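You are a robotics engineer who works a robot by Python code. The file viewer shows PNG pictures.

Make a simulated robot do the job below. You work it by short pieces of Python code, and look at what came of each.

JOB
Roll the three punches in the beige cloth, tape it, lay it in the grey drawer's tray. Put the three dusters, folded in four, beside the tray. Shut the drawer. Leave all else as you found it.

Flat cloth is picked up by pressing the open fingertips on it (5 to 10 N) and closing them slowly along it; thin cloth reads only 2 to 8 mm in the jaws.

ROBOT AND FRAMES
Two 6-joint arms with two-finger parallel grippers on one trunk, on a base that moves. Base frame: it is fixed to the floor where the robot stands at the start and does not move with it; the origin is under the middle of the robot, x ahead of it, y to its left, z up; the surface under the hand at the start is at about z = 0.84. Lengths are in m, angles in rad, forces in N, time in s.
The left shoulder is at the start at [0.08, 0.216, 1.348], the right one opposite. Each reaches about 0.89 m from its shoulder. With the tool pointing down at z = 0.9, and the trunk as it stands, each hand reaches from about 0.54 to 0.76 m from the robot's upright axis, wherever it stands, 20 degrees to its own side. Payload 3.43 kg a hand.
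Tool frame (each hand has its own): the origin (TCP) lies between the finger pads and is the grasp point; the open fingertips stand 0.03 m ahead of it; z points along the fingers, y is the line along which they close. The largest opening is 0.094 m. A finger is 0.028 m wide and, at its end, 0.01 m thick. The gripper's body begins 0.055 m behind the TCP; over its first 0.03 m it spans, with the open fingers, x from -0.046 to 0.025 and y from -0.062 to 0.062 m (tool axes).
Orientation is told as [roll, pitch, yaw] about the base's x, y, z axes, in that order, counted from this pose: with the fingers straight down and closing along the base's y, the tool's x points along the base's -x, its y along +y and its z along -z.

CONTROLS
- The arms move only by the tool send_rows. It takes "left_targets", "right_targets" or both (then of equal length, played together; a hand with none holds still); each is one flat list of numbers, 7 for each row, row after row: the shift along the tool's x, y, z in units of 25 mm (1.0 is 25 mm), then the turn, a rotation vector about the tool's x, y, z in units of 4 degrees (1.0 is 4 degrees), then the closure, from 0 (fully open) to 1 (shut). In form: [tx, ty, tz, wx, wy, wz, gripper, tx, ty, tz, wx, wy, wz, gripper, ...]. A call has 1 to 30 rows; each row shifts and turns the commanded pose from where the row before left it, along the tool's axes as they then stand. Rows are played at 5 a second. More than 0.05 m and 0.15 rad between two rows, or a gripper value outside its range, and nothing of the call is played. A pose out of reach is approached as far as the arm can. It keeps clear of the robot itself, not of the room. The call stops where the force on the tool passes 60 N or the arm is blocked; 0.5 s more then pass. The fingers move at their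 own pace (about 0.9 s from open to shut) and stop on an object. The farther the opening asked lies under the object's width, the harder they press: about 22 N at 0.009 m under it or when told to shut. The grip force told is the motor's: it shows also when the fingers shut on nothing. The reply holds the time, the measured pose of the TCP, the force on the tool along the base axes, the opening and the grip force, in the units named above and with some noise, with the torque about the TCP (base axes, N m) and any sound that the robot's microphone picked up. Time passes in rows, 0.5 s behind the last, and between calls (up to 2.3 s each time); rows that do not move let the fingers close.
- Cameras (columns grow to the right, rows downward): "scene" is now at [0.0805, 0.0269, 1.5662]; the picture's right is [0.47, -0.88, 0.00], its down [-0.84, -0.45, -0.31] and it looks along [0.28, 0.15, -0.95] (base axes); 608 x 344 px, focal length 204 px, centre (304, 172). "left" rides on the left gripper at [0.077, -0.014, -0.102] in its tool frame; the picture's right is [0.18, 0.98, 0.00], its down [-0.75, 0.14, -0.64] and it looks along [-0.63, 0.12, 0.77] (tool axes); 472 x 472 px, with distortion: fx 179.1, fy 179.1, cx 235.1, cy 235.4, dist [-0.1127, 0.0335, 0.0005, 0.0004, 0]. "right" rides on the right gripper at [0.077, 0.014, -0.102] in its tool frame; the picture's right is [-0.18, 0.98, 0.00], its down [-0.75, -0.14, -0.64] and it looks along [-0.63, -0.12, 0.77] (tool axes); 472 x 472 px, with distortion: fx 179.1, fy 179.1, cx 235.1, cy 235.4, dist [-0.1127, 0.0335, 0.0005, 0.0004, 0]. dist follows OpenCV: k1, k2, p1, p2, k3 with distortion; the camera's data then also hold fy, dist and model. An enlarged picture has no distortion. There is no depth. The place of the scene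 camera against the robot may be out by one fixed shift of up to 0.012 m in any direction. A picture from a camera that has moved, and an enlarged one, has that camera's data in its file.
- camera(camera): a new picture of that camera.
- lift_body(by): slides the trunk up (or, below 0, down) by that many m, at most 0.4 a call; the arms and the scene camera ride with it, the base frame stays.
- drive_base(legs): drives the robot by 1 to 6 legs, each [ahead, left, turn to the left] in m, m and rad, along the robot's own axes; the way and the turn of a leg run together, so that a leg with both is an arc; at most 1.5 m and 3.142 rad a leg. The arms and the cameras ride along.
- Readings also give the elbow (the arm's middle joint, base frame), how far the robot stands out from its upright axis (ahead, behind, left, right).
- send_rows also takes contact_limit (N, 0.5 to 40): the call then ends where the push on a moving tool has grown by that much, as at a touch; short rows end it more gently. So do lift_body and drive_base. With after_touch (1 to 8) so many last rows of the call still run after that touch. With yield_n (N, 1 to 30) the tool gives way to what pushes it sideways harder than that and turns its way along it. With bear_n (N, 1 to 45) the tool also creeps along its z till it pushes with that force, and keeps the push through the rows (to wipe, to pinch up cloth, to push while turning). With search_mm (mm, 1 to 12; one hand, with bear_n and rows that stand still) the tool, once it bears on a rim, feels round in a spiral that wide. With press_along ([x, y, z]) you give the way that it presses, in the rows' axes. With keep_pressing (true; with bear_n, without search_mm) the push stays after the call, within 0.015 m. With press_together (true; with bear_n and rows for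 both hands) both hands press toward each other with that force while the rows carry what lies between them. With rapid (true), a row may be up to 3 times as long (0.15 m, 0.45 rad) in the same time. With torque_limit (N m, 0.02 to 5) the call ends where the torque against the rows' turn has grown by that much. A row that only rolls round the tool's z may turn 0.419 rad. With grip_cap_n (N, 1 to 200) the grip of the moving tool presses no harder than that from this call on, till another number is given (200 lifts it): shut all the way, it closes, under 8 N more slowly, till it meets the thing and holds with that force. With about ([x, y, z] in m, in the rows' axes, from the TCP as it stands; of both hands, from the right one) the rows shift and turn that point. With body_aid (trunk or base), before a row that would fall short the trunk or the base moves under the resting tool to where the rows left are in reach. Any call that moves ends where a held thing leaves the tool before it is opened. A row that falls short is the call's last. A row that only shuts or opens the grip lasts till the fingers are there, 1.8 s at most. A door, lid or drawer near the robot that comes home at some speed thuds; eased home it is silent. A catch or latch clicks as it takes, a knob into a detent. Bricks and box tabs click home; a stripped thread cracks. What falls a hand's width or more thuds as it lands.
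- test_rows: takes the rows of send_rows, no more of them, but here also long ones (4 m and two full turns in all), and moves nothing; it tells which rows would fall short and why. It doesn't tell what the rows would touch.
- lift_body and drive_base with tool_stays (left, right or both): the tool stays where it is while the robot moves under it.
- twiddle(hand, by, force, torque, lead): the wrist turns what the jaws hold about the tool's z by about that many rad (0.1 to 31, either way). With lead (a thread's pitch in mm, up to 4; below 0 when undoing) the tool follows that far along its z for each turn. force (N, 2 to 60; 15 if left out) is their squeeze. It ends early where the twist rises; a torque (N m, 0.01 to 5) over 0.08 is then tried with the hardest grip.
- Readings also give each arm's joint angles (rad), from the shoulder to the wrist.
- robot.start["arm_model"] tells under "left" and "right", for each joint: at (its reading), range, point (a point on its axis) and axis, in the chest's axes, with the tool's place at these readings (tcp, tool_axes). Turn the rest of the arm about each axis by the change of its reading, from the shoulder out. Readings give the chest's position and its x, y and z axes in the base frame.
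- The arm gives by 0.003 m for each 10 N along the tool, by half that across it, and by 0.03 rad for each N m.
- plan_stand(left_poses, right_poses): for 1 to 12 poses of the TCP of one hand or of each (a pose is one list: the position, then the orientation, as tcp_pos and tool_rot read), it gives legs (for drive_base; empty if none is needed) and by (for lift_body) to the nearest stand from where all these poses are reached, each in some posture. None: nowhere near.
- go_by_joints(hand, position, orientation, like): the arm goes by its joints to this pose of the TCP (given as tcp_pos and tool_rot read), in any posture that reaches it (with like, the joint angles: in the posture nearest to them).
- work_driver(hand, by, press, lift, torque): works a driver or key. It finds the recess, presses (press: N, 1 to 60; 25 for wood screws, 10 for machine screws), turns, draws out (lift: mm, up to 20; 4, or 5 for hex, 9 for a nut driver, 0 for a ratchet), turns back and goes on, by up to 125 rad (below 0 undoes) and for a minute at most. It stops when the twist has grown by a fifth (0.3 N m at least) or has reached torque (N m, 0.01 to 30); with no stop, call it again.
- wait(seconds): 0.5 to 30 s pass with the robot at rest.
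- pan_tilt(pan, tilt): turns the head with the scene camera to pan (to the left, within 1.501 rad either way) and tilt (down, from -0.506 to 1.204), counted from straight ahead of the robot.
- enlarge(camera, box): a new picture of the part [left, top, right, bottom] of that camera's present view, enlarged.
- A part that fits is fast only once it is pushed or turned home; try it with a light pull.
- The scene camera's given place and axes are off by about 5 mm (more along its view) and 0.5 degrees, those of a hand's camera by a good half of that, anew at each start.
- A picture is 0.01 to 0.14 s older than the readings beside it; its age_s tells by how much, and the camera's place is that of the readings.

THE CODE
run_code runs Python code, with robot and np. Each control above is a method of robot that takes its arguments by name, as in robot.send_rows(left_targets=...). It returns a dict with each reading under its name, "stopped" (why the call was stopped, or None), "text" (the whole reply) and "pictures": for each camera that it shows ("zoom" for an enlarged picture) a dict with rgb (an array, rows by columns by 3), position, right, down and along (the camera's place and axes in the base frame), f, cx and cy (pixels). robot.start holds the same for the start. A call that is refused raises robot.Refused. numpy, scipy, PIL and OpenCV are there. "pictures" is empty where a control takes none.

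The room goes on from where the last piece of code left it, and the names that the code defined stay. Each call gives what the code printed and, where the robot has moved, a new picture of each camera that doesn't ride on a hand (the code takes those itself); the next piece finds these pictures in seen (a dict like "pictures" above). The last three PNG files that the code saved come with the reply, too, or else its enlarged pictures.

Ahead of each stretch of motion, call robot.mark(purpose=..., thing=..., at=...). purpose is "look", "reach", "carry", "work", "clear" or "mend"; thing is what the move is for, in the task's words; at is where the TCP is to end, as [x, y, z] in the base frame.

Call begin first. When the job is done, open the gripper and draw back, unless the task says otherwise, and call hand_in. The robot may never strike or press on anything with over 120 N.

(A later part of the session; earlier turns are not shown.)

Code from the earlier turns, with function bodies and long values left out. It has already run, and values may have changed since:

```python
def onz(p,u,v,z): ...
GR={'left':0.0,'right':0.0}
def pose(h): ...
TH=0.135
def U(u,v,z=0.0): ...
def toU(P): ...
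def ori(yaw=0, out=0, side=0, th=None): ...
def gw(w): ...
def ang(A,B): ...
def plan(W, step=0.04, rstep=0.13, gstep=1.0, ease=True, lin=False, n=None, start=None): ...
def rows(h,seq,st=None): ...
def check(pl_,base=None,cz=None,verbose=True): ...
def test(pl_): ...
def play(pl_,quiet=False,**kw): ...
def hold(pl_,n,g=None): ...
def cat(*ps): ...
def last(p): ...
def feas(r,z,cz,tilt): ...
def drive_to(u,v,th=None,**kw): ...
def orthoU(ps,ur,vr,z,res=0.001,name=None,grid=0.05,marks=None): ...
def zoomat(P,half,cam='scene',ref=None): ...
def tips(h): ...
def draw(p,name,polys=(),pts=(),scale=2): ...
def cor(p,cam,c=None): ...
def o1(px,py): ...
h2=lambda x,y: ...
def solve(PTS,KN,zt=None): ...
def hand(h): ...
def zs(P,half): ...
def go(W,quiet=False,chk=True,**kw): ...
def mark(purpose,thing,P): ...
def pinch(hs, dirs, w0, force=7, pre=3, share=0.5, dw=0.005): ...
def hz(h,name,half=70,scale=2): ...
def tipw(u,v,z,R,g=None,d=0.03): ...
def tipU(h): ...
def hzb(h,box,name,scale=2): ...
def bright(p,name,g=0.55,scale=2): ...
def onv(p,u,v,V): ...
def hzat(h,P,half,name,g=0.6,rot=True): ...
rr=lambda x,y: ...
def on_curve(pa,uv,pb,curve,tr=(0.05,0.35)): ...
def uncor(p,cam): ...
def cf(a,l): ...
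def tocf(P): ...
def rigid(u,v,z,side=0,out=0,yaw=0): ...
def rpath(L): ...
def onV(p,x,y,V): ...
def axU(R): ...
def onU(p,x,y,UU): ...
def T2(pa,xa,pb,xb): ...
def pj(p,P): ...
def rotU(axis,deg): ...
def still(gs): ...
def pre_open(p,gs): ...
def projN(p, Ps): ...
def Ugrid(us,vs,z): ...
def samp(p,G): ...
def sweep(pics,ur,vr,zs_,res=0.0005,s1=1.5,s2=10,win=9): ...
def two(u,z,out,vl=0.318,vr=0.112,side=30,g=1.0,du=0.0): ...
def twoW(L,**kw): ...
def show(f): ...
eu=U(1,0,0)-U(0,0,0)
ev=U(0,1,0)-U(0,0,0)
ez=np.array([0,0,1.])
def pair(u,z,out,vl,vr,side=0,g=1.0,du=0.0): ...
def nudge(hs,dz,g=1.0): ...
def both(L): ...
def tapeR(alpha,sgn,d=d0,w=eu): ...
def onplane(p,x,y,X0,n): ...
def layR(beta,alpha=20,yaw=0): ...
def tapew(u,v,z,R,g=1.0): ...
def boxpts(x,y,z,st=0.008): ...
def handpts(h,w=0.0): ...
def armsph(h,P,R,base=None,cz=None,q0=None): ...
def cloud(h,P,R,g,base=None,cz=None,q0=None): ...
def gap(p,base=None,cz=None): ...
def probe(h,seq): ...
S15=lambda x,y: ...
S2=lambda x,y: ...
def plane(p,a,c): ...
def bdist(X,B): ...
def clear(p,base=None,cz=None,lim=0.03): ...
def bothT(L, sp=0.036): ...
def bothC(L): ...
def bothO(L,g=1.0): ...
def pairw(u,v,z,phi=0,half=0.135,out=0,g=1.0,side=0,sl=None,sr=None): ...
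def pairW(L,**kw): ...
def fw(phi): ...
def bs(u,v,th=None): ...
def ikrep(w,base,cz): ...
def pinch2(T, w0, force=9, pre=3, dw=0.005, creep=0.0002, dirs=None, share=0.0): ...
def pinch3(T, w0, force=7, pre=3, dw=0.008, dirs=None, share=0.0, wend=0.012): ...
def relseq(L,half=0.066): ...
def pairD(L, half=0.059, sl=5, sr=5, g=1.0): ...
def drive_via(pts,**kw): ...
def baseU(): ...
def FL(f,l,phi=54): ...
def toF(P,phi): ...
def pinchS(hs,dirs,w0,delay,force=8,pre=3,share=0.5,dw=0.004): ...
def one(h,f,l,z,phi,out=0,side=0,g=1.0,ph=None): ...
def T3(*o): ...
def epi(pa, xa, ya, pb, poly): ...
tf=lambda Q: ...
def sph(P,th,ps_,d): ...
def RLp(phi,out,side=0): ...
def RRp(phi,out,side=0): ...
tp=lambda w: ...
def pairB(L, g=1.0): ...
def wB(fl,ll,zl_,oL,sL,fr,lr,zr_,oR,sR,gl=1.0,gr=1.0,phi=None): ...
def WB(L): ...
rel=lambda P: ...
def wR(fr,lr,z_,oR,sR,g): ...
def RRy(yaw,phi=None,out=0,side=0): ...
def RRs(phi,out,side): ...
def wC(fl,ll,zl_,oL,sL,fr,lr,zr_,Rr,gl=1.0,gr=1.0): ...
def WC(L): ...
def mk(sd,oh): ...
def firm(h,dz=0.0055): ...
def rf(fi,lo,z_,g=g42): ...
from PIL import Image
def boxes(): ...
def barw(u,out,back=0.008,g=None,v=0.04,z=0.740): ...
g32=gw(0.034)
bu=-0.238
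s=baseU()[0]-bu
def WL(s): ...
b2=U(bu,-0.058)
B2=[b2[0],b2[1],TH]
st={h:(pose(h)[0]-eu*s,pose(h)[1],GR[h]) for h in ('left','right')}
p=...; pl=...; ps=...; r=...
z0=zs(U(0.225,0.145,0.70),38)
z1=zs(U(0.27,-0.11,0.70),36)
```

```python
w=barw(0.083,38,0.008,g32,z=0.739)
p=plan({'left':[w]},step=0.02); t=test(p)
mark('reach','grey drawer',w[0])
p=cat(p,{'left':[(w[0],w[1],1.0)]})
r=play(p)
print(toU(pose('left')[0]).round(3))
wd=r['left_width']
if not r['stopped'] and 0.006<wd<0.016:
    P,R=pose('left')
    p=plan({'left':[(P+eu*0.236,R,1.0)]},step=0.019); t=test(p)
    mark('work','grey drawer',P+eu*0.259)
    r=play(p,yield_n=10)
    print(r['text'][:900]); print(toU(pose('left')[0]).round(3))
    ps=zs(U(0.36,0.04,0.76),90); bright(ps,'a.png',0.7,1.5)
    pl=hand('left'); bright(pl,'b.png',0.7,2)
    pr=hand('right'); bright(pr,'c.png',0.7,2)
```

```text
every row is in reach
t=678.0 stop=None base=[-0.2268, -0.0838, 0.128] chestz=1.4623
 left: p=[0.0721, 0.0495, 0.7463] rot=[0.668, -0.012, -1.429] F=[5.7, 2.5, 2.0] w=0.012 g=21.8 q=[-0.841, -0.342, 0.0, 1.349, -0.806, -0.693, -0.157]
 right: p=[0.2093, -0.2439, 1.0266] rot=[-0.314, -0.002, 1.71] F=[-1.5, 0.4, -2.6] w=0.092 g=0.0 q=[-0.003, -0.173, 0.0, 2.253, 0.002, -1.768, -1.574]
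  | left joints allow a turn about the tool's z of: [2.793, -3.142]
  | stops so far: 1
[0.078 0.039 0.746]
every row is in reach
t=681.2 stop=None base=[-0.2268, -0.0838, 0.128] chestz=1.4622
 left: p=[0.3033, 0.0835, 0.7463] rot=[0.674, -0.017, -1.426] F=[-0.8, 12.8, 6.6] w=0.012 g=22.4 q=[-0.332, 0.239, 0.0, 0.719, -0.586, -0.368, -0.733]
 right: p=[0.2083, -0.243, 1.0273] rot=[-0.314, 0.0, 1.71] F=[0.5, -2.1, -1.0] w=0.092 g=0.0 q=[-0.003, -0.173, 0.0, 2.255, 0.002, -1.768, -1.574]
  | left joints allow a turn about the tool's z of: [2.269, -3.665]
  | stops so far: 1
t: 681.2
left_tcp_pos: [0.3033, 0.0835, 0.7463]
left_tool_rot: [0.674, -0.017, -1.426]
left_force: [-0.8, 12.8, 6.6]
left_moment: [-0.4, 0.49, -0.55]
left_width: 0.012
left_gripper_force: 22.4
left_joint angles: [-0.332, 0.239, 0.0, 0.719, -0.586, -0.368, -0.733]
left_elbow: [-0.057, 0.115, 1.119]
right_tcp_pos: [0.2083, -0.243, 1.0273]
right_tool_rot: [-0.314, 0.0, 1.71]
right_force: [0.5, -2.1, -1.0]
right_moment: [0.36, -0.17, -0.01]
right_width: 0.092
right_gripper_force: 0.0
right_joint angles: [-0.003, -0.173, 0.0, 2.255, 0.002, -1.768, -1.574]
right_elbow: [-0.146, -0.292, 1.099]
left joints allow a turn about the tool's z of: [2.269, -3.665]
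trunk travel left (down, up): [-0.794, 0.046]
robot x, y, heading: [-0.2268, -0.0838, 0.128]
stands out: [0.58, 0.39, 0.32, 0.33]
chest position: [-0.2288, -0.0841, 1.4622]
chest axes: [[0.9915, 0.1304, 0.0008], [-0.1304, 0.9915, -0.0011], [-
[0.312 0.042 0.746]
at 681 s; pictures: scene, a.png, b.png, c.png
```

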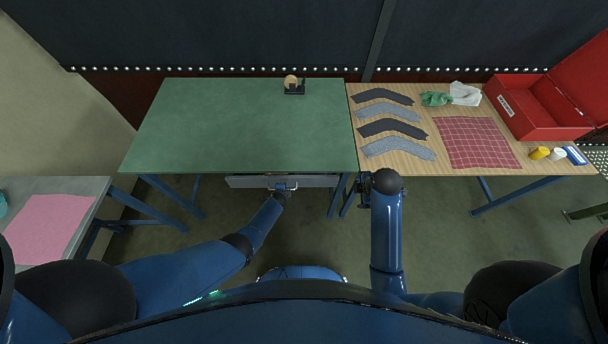

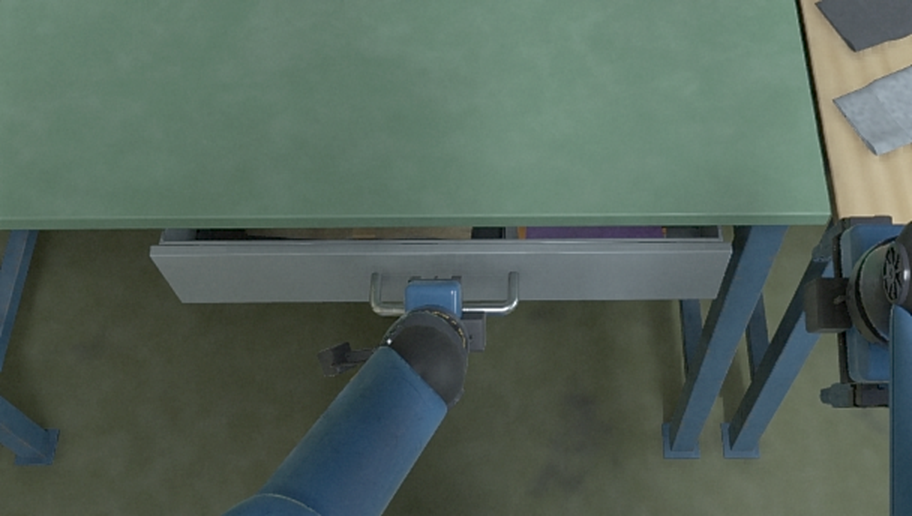

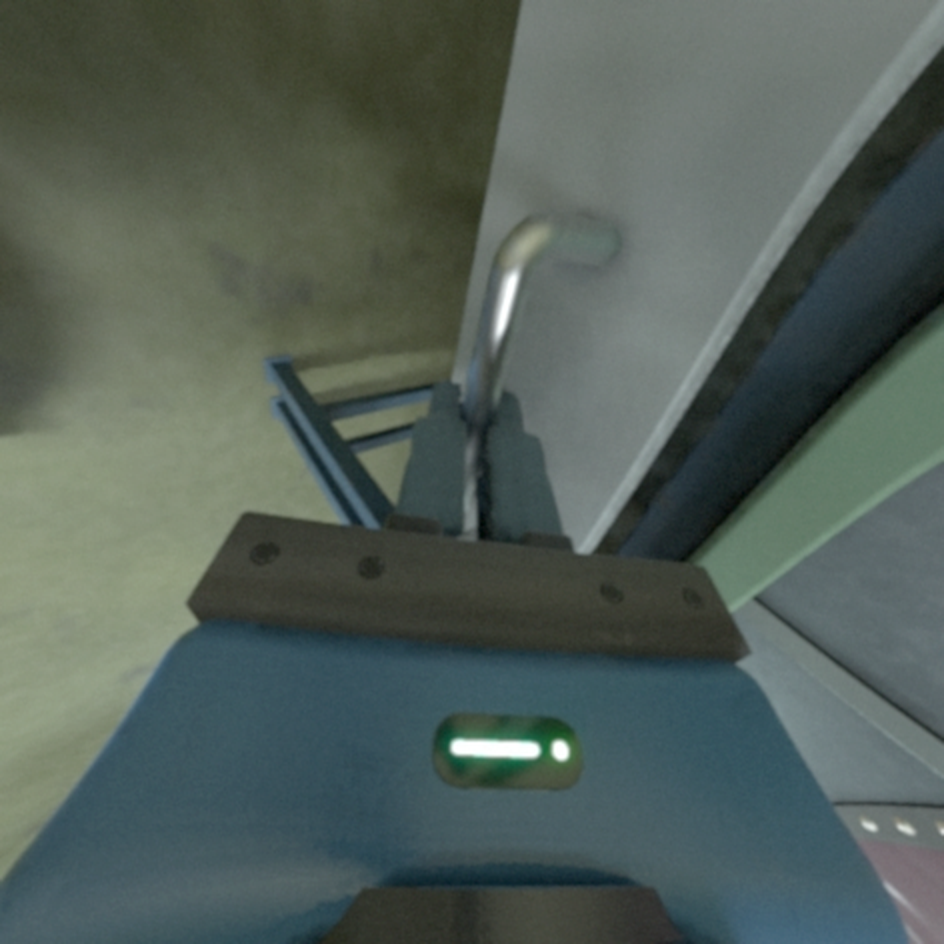

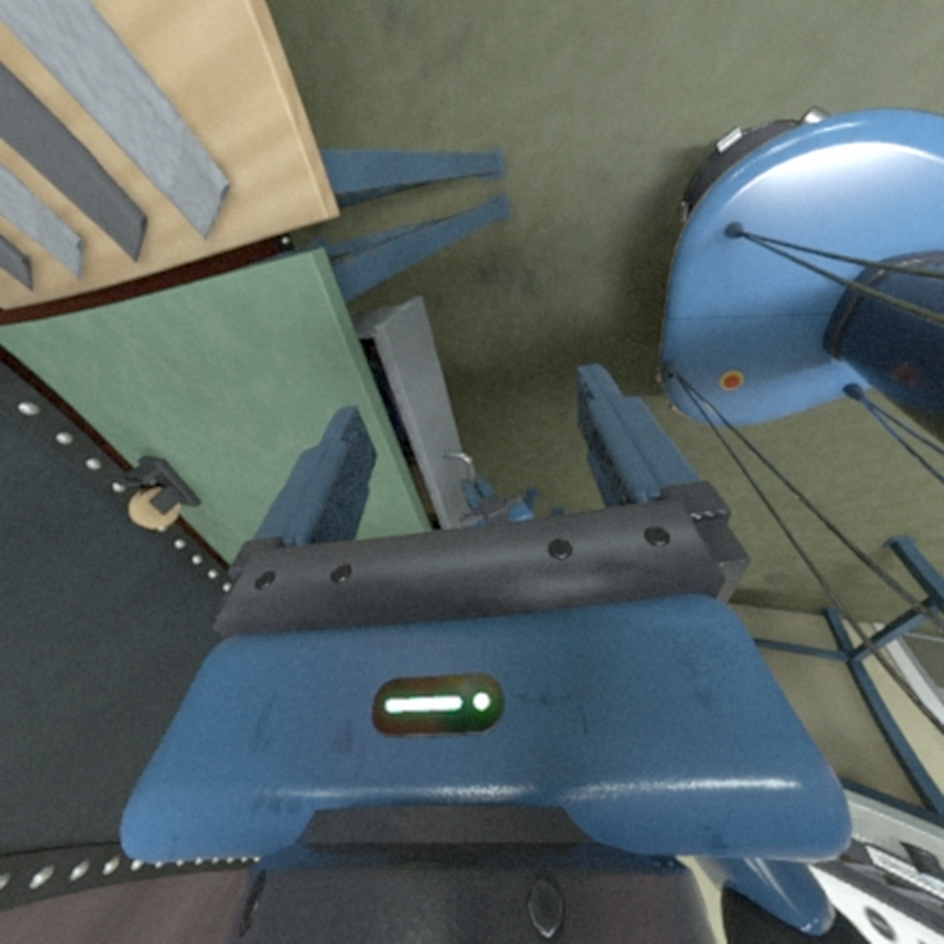

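```python
P,R=pose('left')
p=plan({'left':[(P+eu*0.032+ev*0.002+ez*0.0005,R,1.0)]},step=0.004,ease=False); t=test(p)
mark('work','grey drawer',P+eu*0.025)
r=play(p,contact_limit=14)
print(r['text'][:500]); print(toU(pose('left')[0]).round(4))
ps=zs(U(0.36,0.04,0.76),90); bright(ps,'a.png',0.7,1.5)
pl=hand('left'); bright(pl,'b.png',0.7,2)
zr=hzat('right',U(0.39,-0.2,0.76),50,'c.png',0.6,False)
```

```text
every row is in reach
t=683.9 stop=stopped in row 9 (left hand): the force on the tool changed by as much as was asked; the commanded pose now lies on the row's line, as far along as the tool got base=[-0.2268, -0.0838, 0.128] chestz=1.4623
 left: p=[0.3309, 0.0876, 0.7463] rot=[0.677, -0.014, -1.424] F=[-6.8, 5.4, 11.6] w=0.012 g=22.2 q=[-0.305, 0.389, 0.0, 0.466, -0.757, -0.276, -0.569]
 right: p=[0.2071, -0.2443, 1.0276] rot=[-0.316, 0.0, 1.711] F=[-0.6, 0.4, -0.9] w=0.092 g=0.0 q=[-0.002, -0.173, 0.0, 2.255, 0.003, -1.768, -1.576]
  | left joints allow a turn about the tool's z of: [2.443, -3.491]
  | heard: thud
  | stops so far: 1
  | stopped in row 9 (left hand): the force on the tool changed by as much as was asked; the commanded pose now lies on the row's line, as far along as the tool got
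t: 683.9
left_tcp_pos: [0.3309, 0.0876, 0.7463]
left_tool_rot: [0.677, -0.014, -1.424]
left_force: [-6.8, 5.4, 11.6]
left_moment: [-0.29, 0.24, -0.32]
left_width: 0.012
left_gripper_force: 22.2
left_joint angles: [-0.305, 0.389, 0.0, 0.466, -0.757, -0.276, -0.569]
left_elbow: [-0.007, 0.109, 1.141]
right_tcp_pos: [0.2071, -0.2443, 1.0276]
right_tool_rot: [-0.316, 0.0, 1.711]
right_force: [-0.6, 0.4, -0.9]
right_moment: [0.0, -0.31, -0.12]
right_width: 0.092
right_gripper_force: 0.0
right_joint a
[0.34  0.042 0.746]
at 684 s; pictures: scene, a.png, b.png, c.png
```

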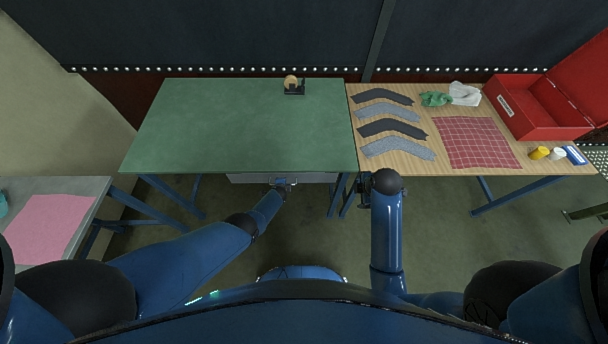

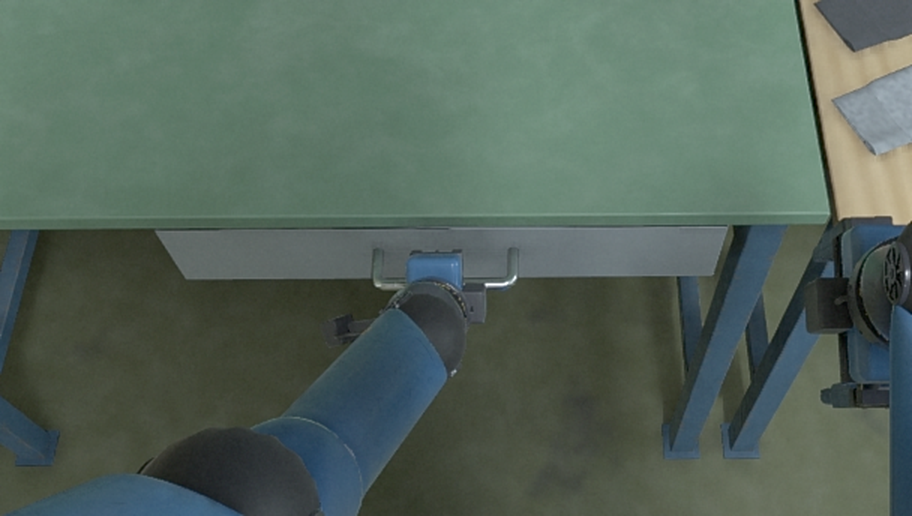

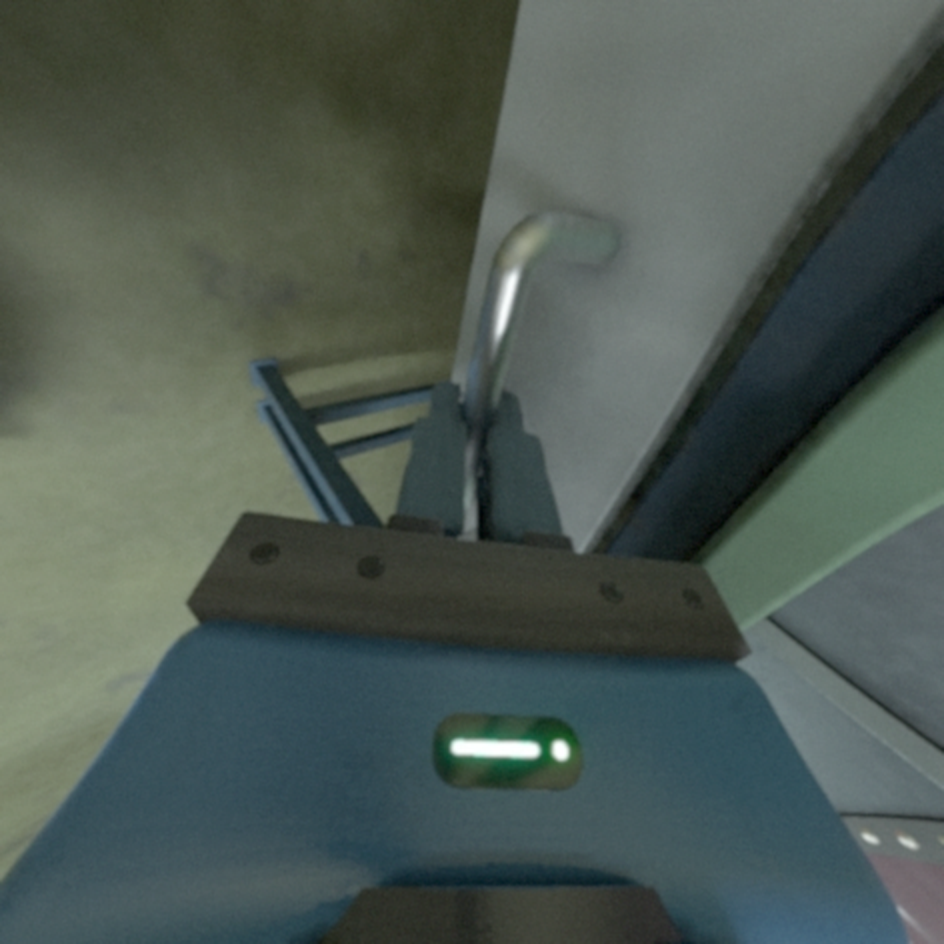

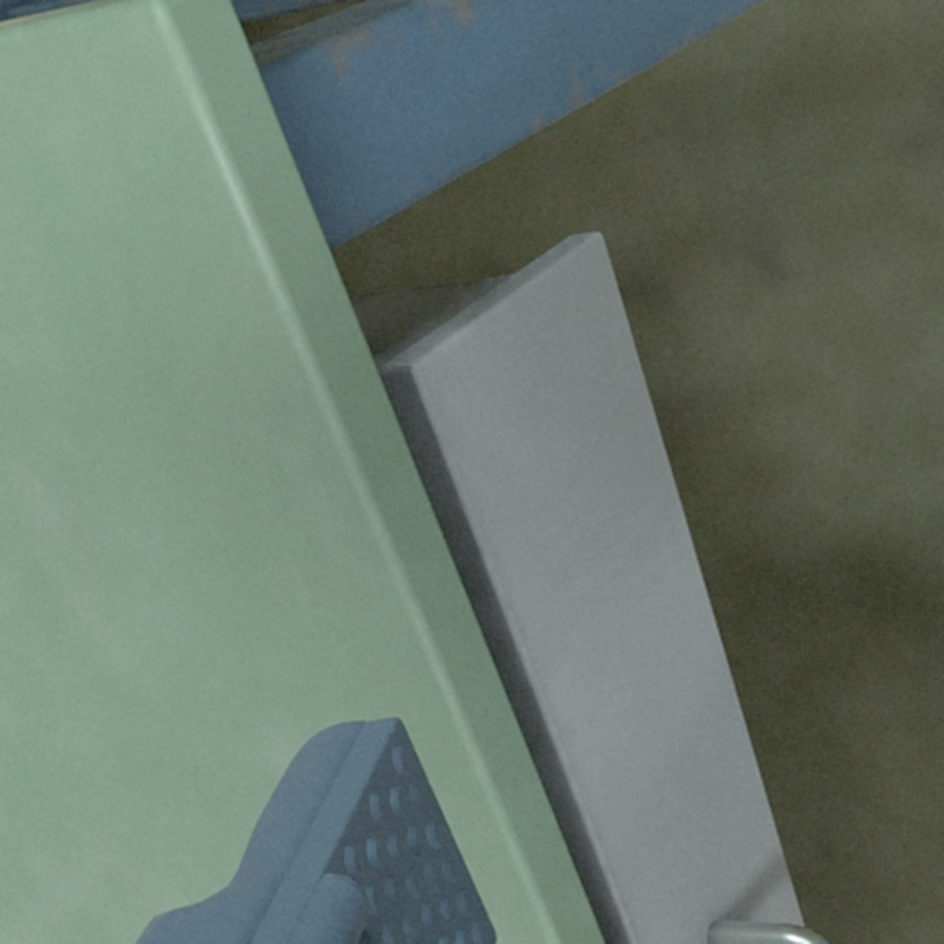

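```python
P,R=pose('left'); g28=gw(0.030)
p0={'left':[(P,R,g28)]}
OPEN=0.0
p1=plan({'left':[(P-R[:,2]*0.045,R,g28),(P-R[:,2]*0.085-eu*0.02,R,gw(0.05)),tipw(0.21,0.10,0.88,ori(-90,25,0),0.0)]},step=0.028,start=last(p0))
clear(p1); p=cat(p0,p1); t=test(p)
if 'every row' in t['text']:
    mark('clear','grey drawer',p1['left'][-1][0])
    r=play(p)
    ps=zs(U(0.36,0.04,0.76),70); bright(ps,'a.png',0.7,1.5)
    pl=hand('left'); bright(pl,'b.png',0.7,2)
    s_=robot.camera(camera='scene')['pictures']['scene']; Image.fromarray(s_['rgb']).resize((1216,688),Image.LANCZOS).save('c.png')
```

```text
near: {('left', 'table'): (0.0122, 0), ('left', 'front'): (0.0129, 0), ('left', 'bar'): (0.0033, 0)}
every row is in reach
t=687.8 stop=None base=[-0.2269, -0.0839, 0.128] chestz=1.4622
 left: p=[0.1839, 0.1257, 0.907] rot=[0.436, -0.01, -1.435] F=[2.9, 1.2, -0.7] w=0.0936 g=0.1 q=[-0.213, -0.225, 0.0, 1.887, -0.087, -1.234, -1.337]
 right: p=[0.2092, -0.2444, 1.0267] rot=[-0.312, -0.002, 1.711] F=[-2.3, -0.3, 0.8] w=0.092 g=0.2 q=[-0.002, -0.173, 0.0, 2.255, 0.003, -1.768, -1.576]
  | left joints allow a turn about the tool's z of: [1.571, -4.189]
  | stops so far: 1
at 688 s; pictures: scene, a.png, b.png, c.png
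```

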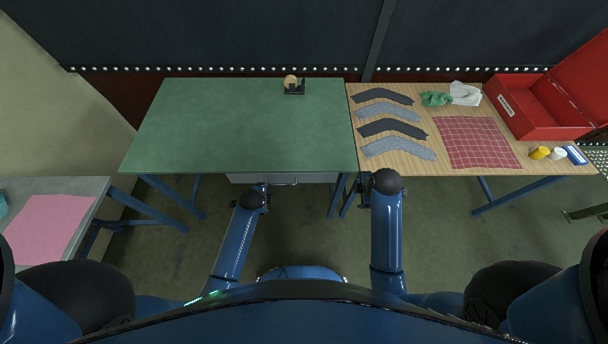

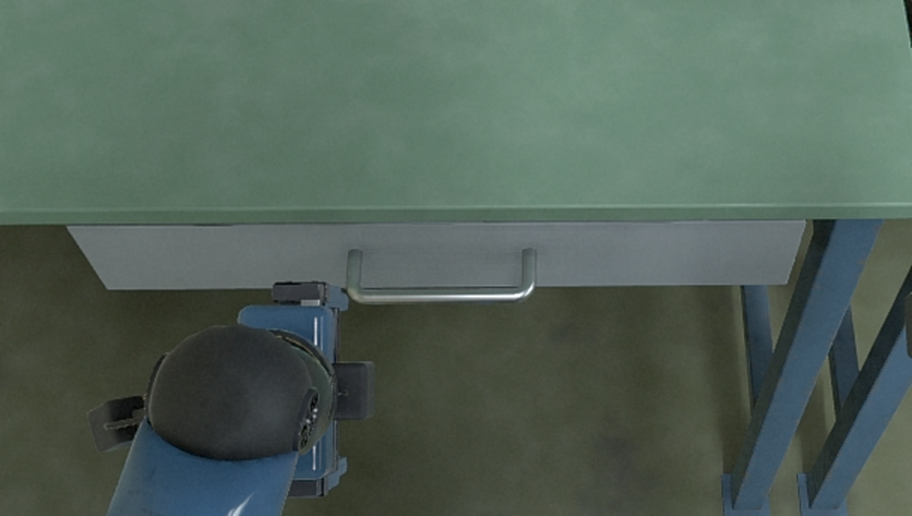

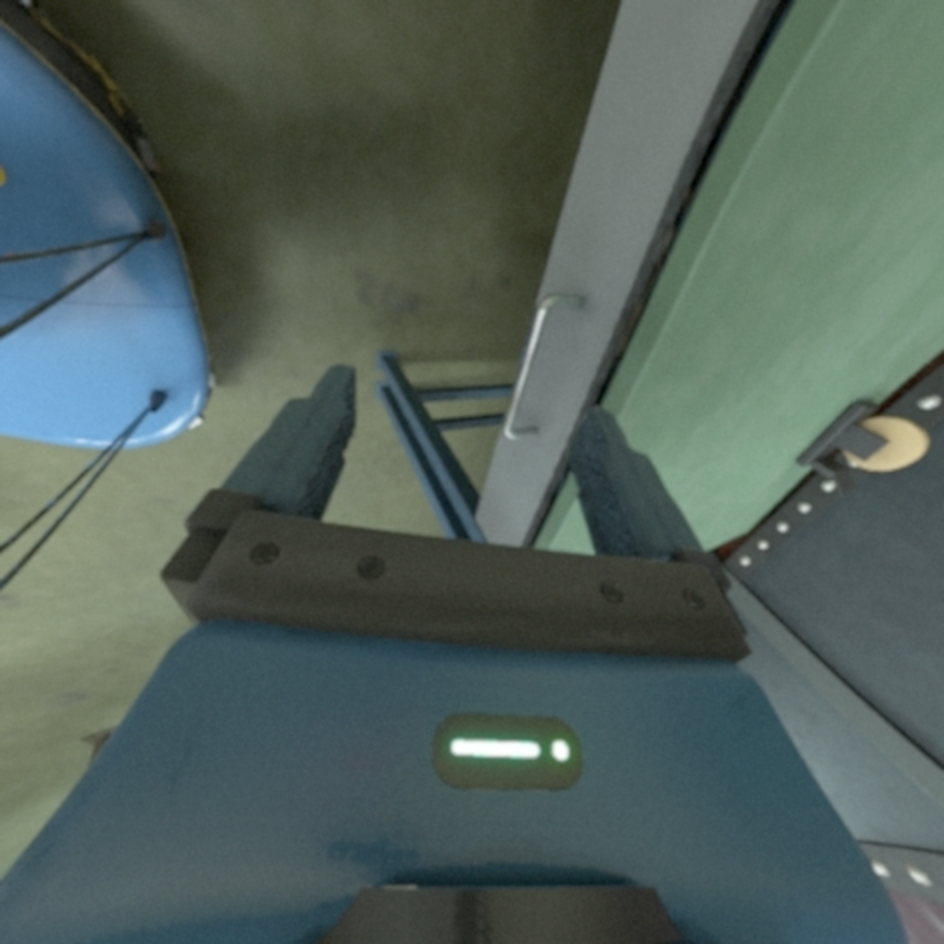

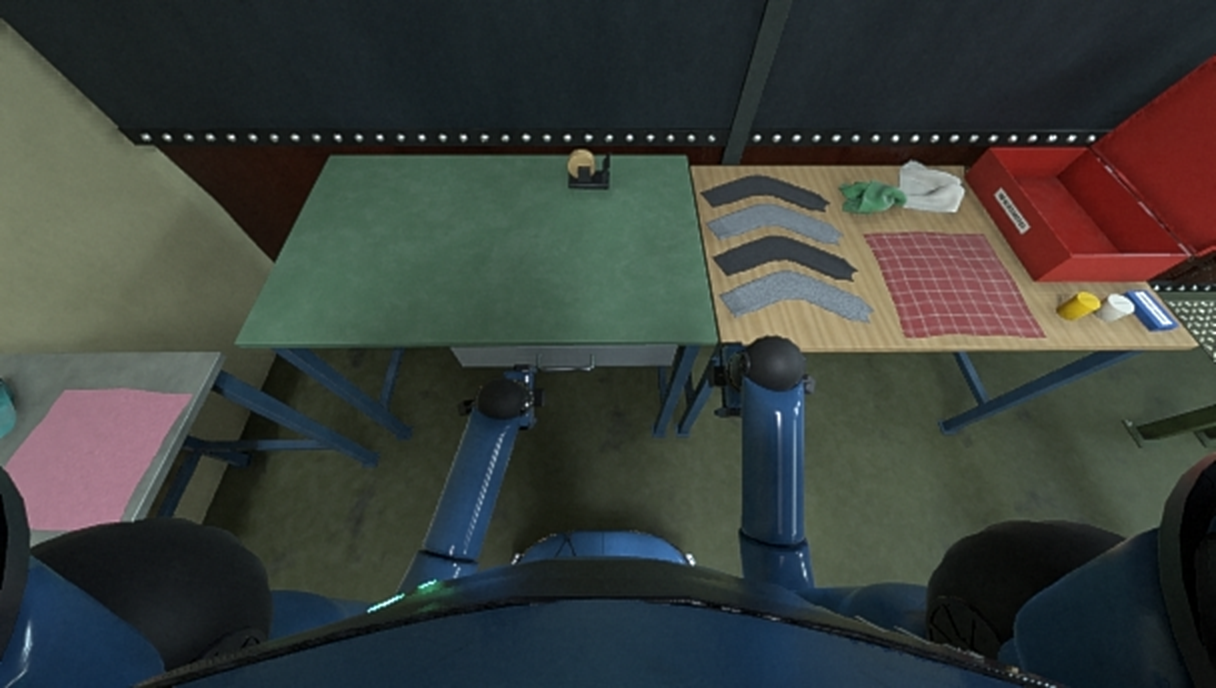

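```python
print('post L',*T3((ps,*S15(355,251)),(pl,*h2(581,301))))
print('post R',*T3((ps,*S15(529,250)),(pl,*h2(537,430))))
print('bar',toU(onz(ps,*S15(440,295),0.739)).round(3),'edge',toU(onz(ps,*S15(440,208),0.84)).round(3))
Image.fromarray(robot.start['pictures']['scene']['rgb']).resize((1216,688),Image.LANCZOS).save('a.png')
z=zs(U(0.94,-0.01,0.87),20); bright(z,'b.png',0.7,1.5)
print([toU(onz(s_,x/2,y/2,0.845)).round(3) for x,y in ((569,188),(609,188))])
```

```text
post L [0.386 0.113 0.736] [0. 0.]
post R [ 0.387 -0.027  0.737] [0.001 0.001]
bar [0.345 0.042 0.739] edge [0.366 0.035 0.84 ]
[array([0.905, 0.061, 0.845]), array([ 0.905, -0.062,  0.845])]
at 688 s; pictures: a.png, b.png
```

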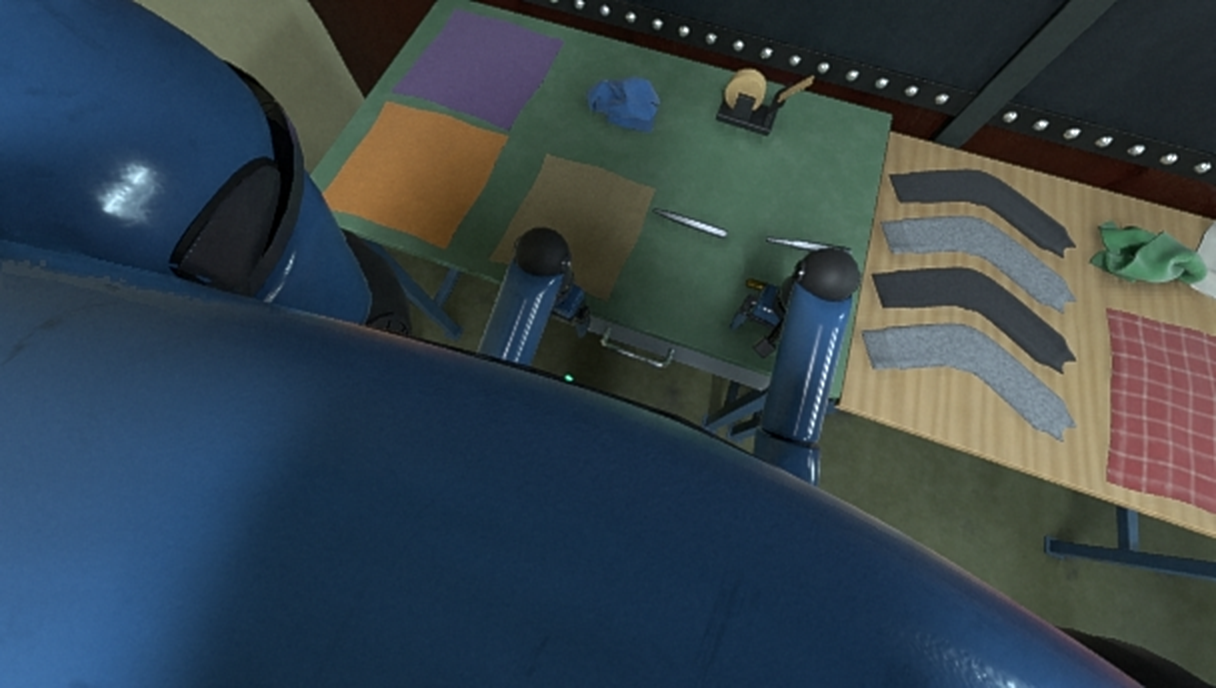

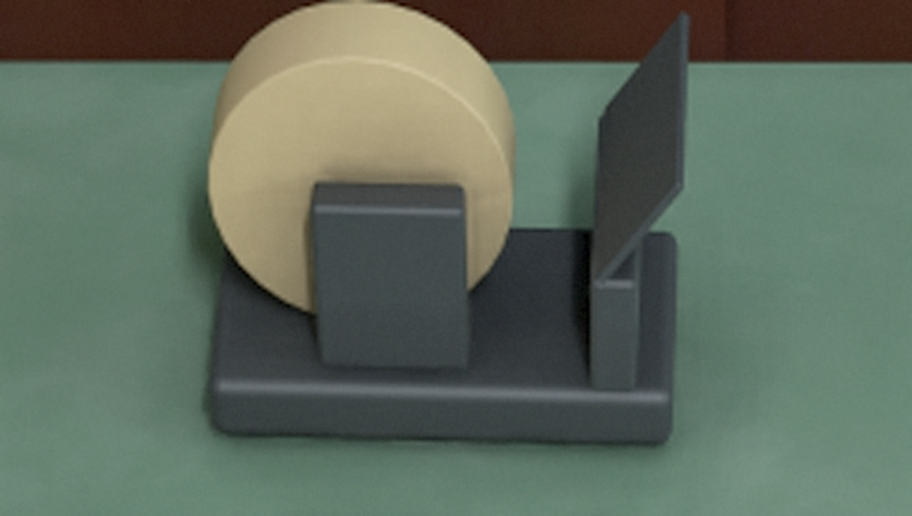

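Request:
hand_in()

```text
Handed in.
```

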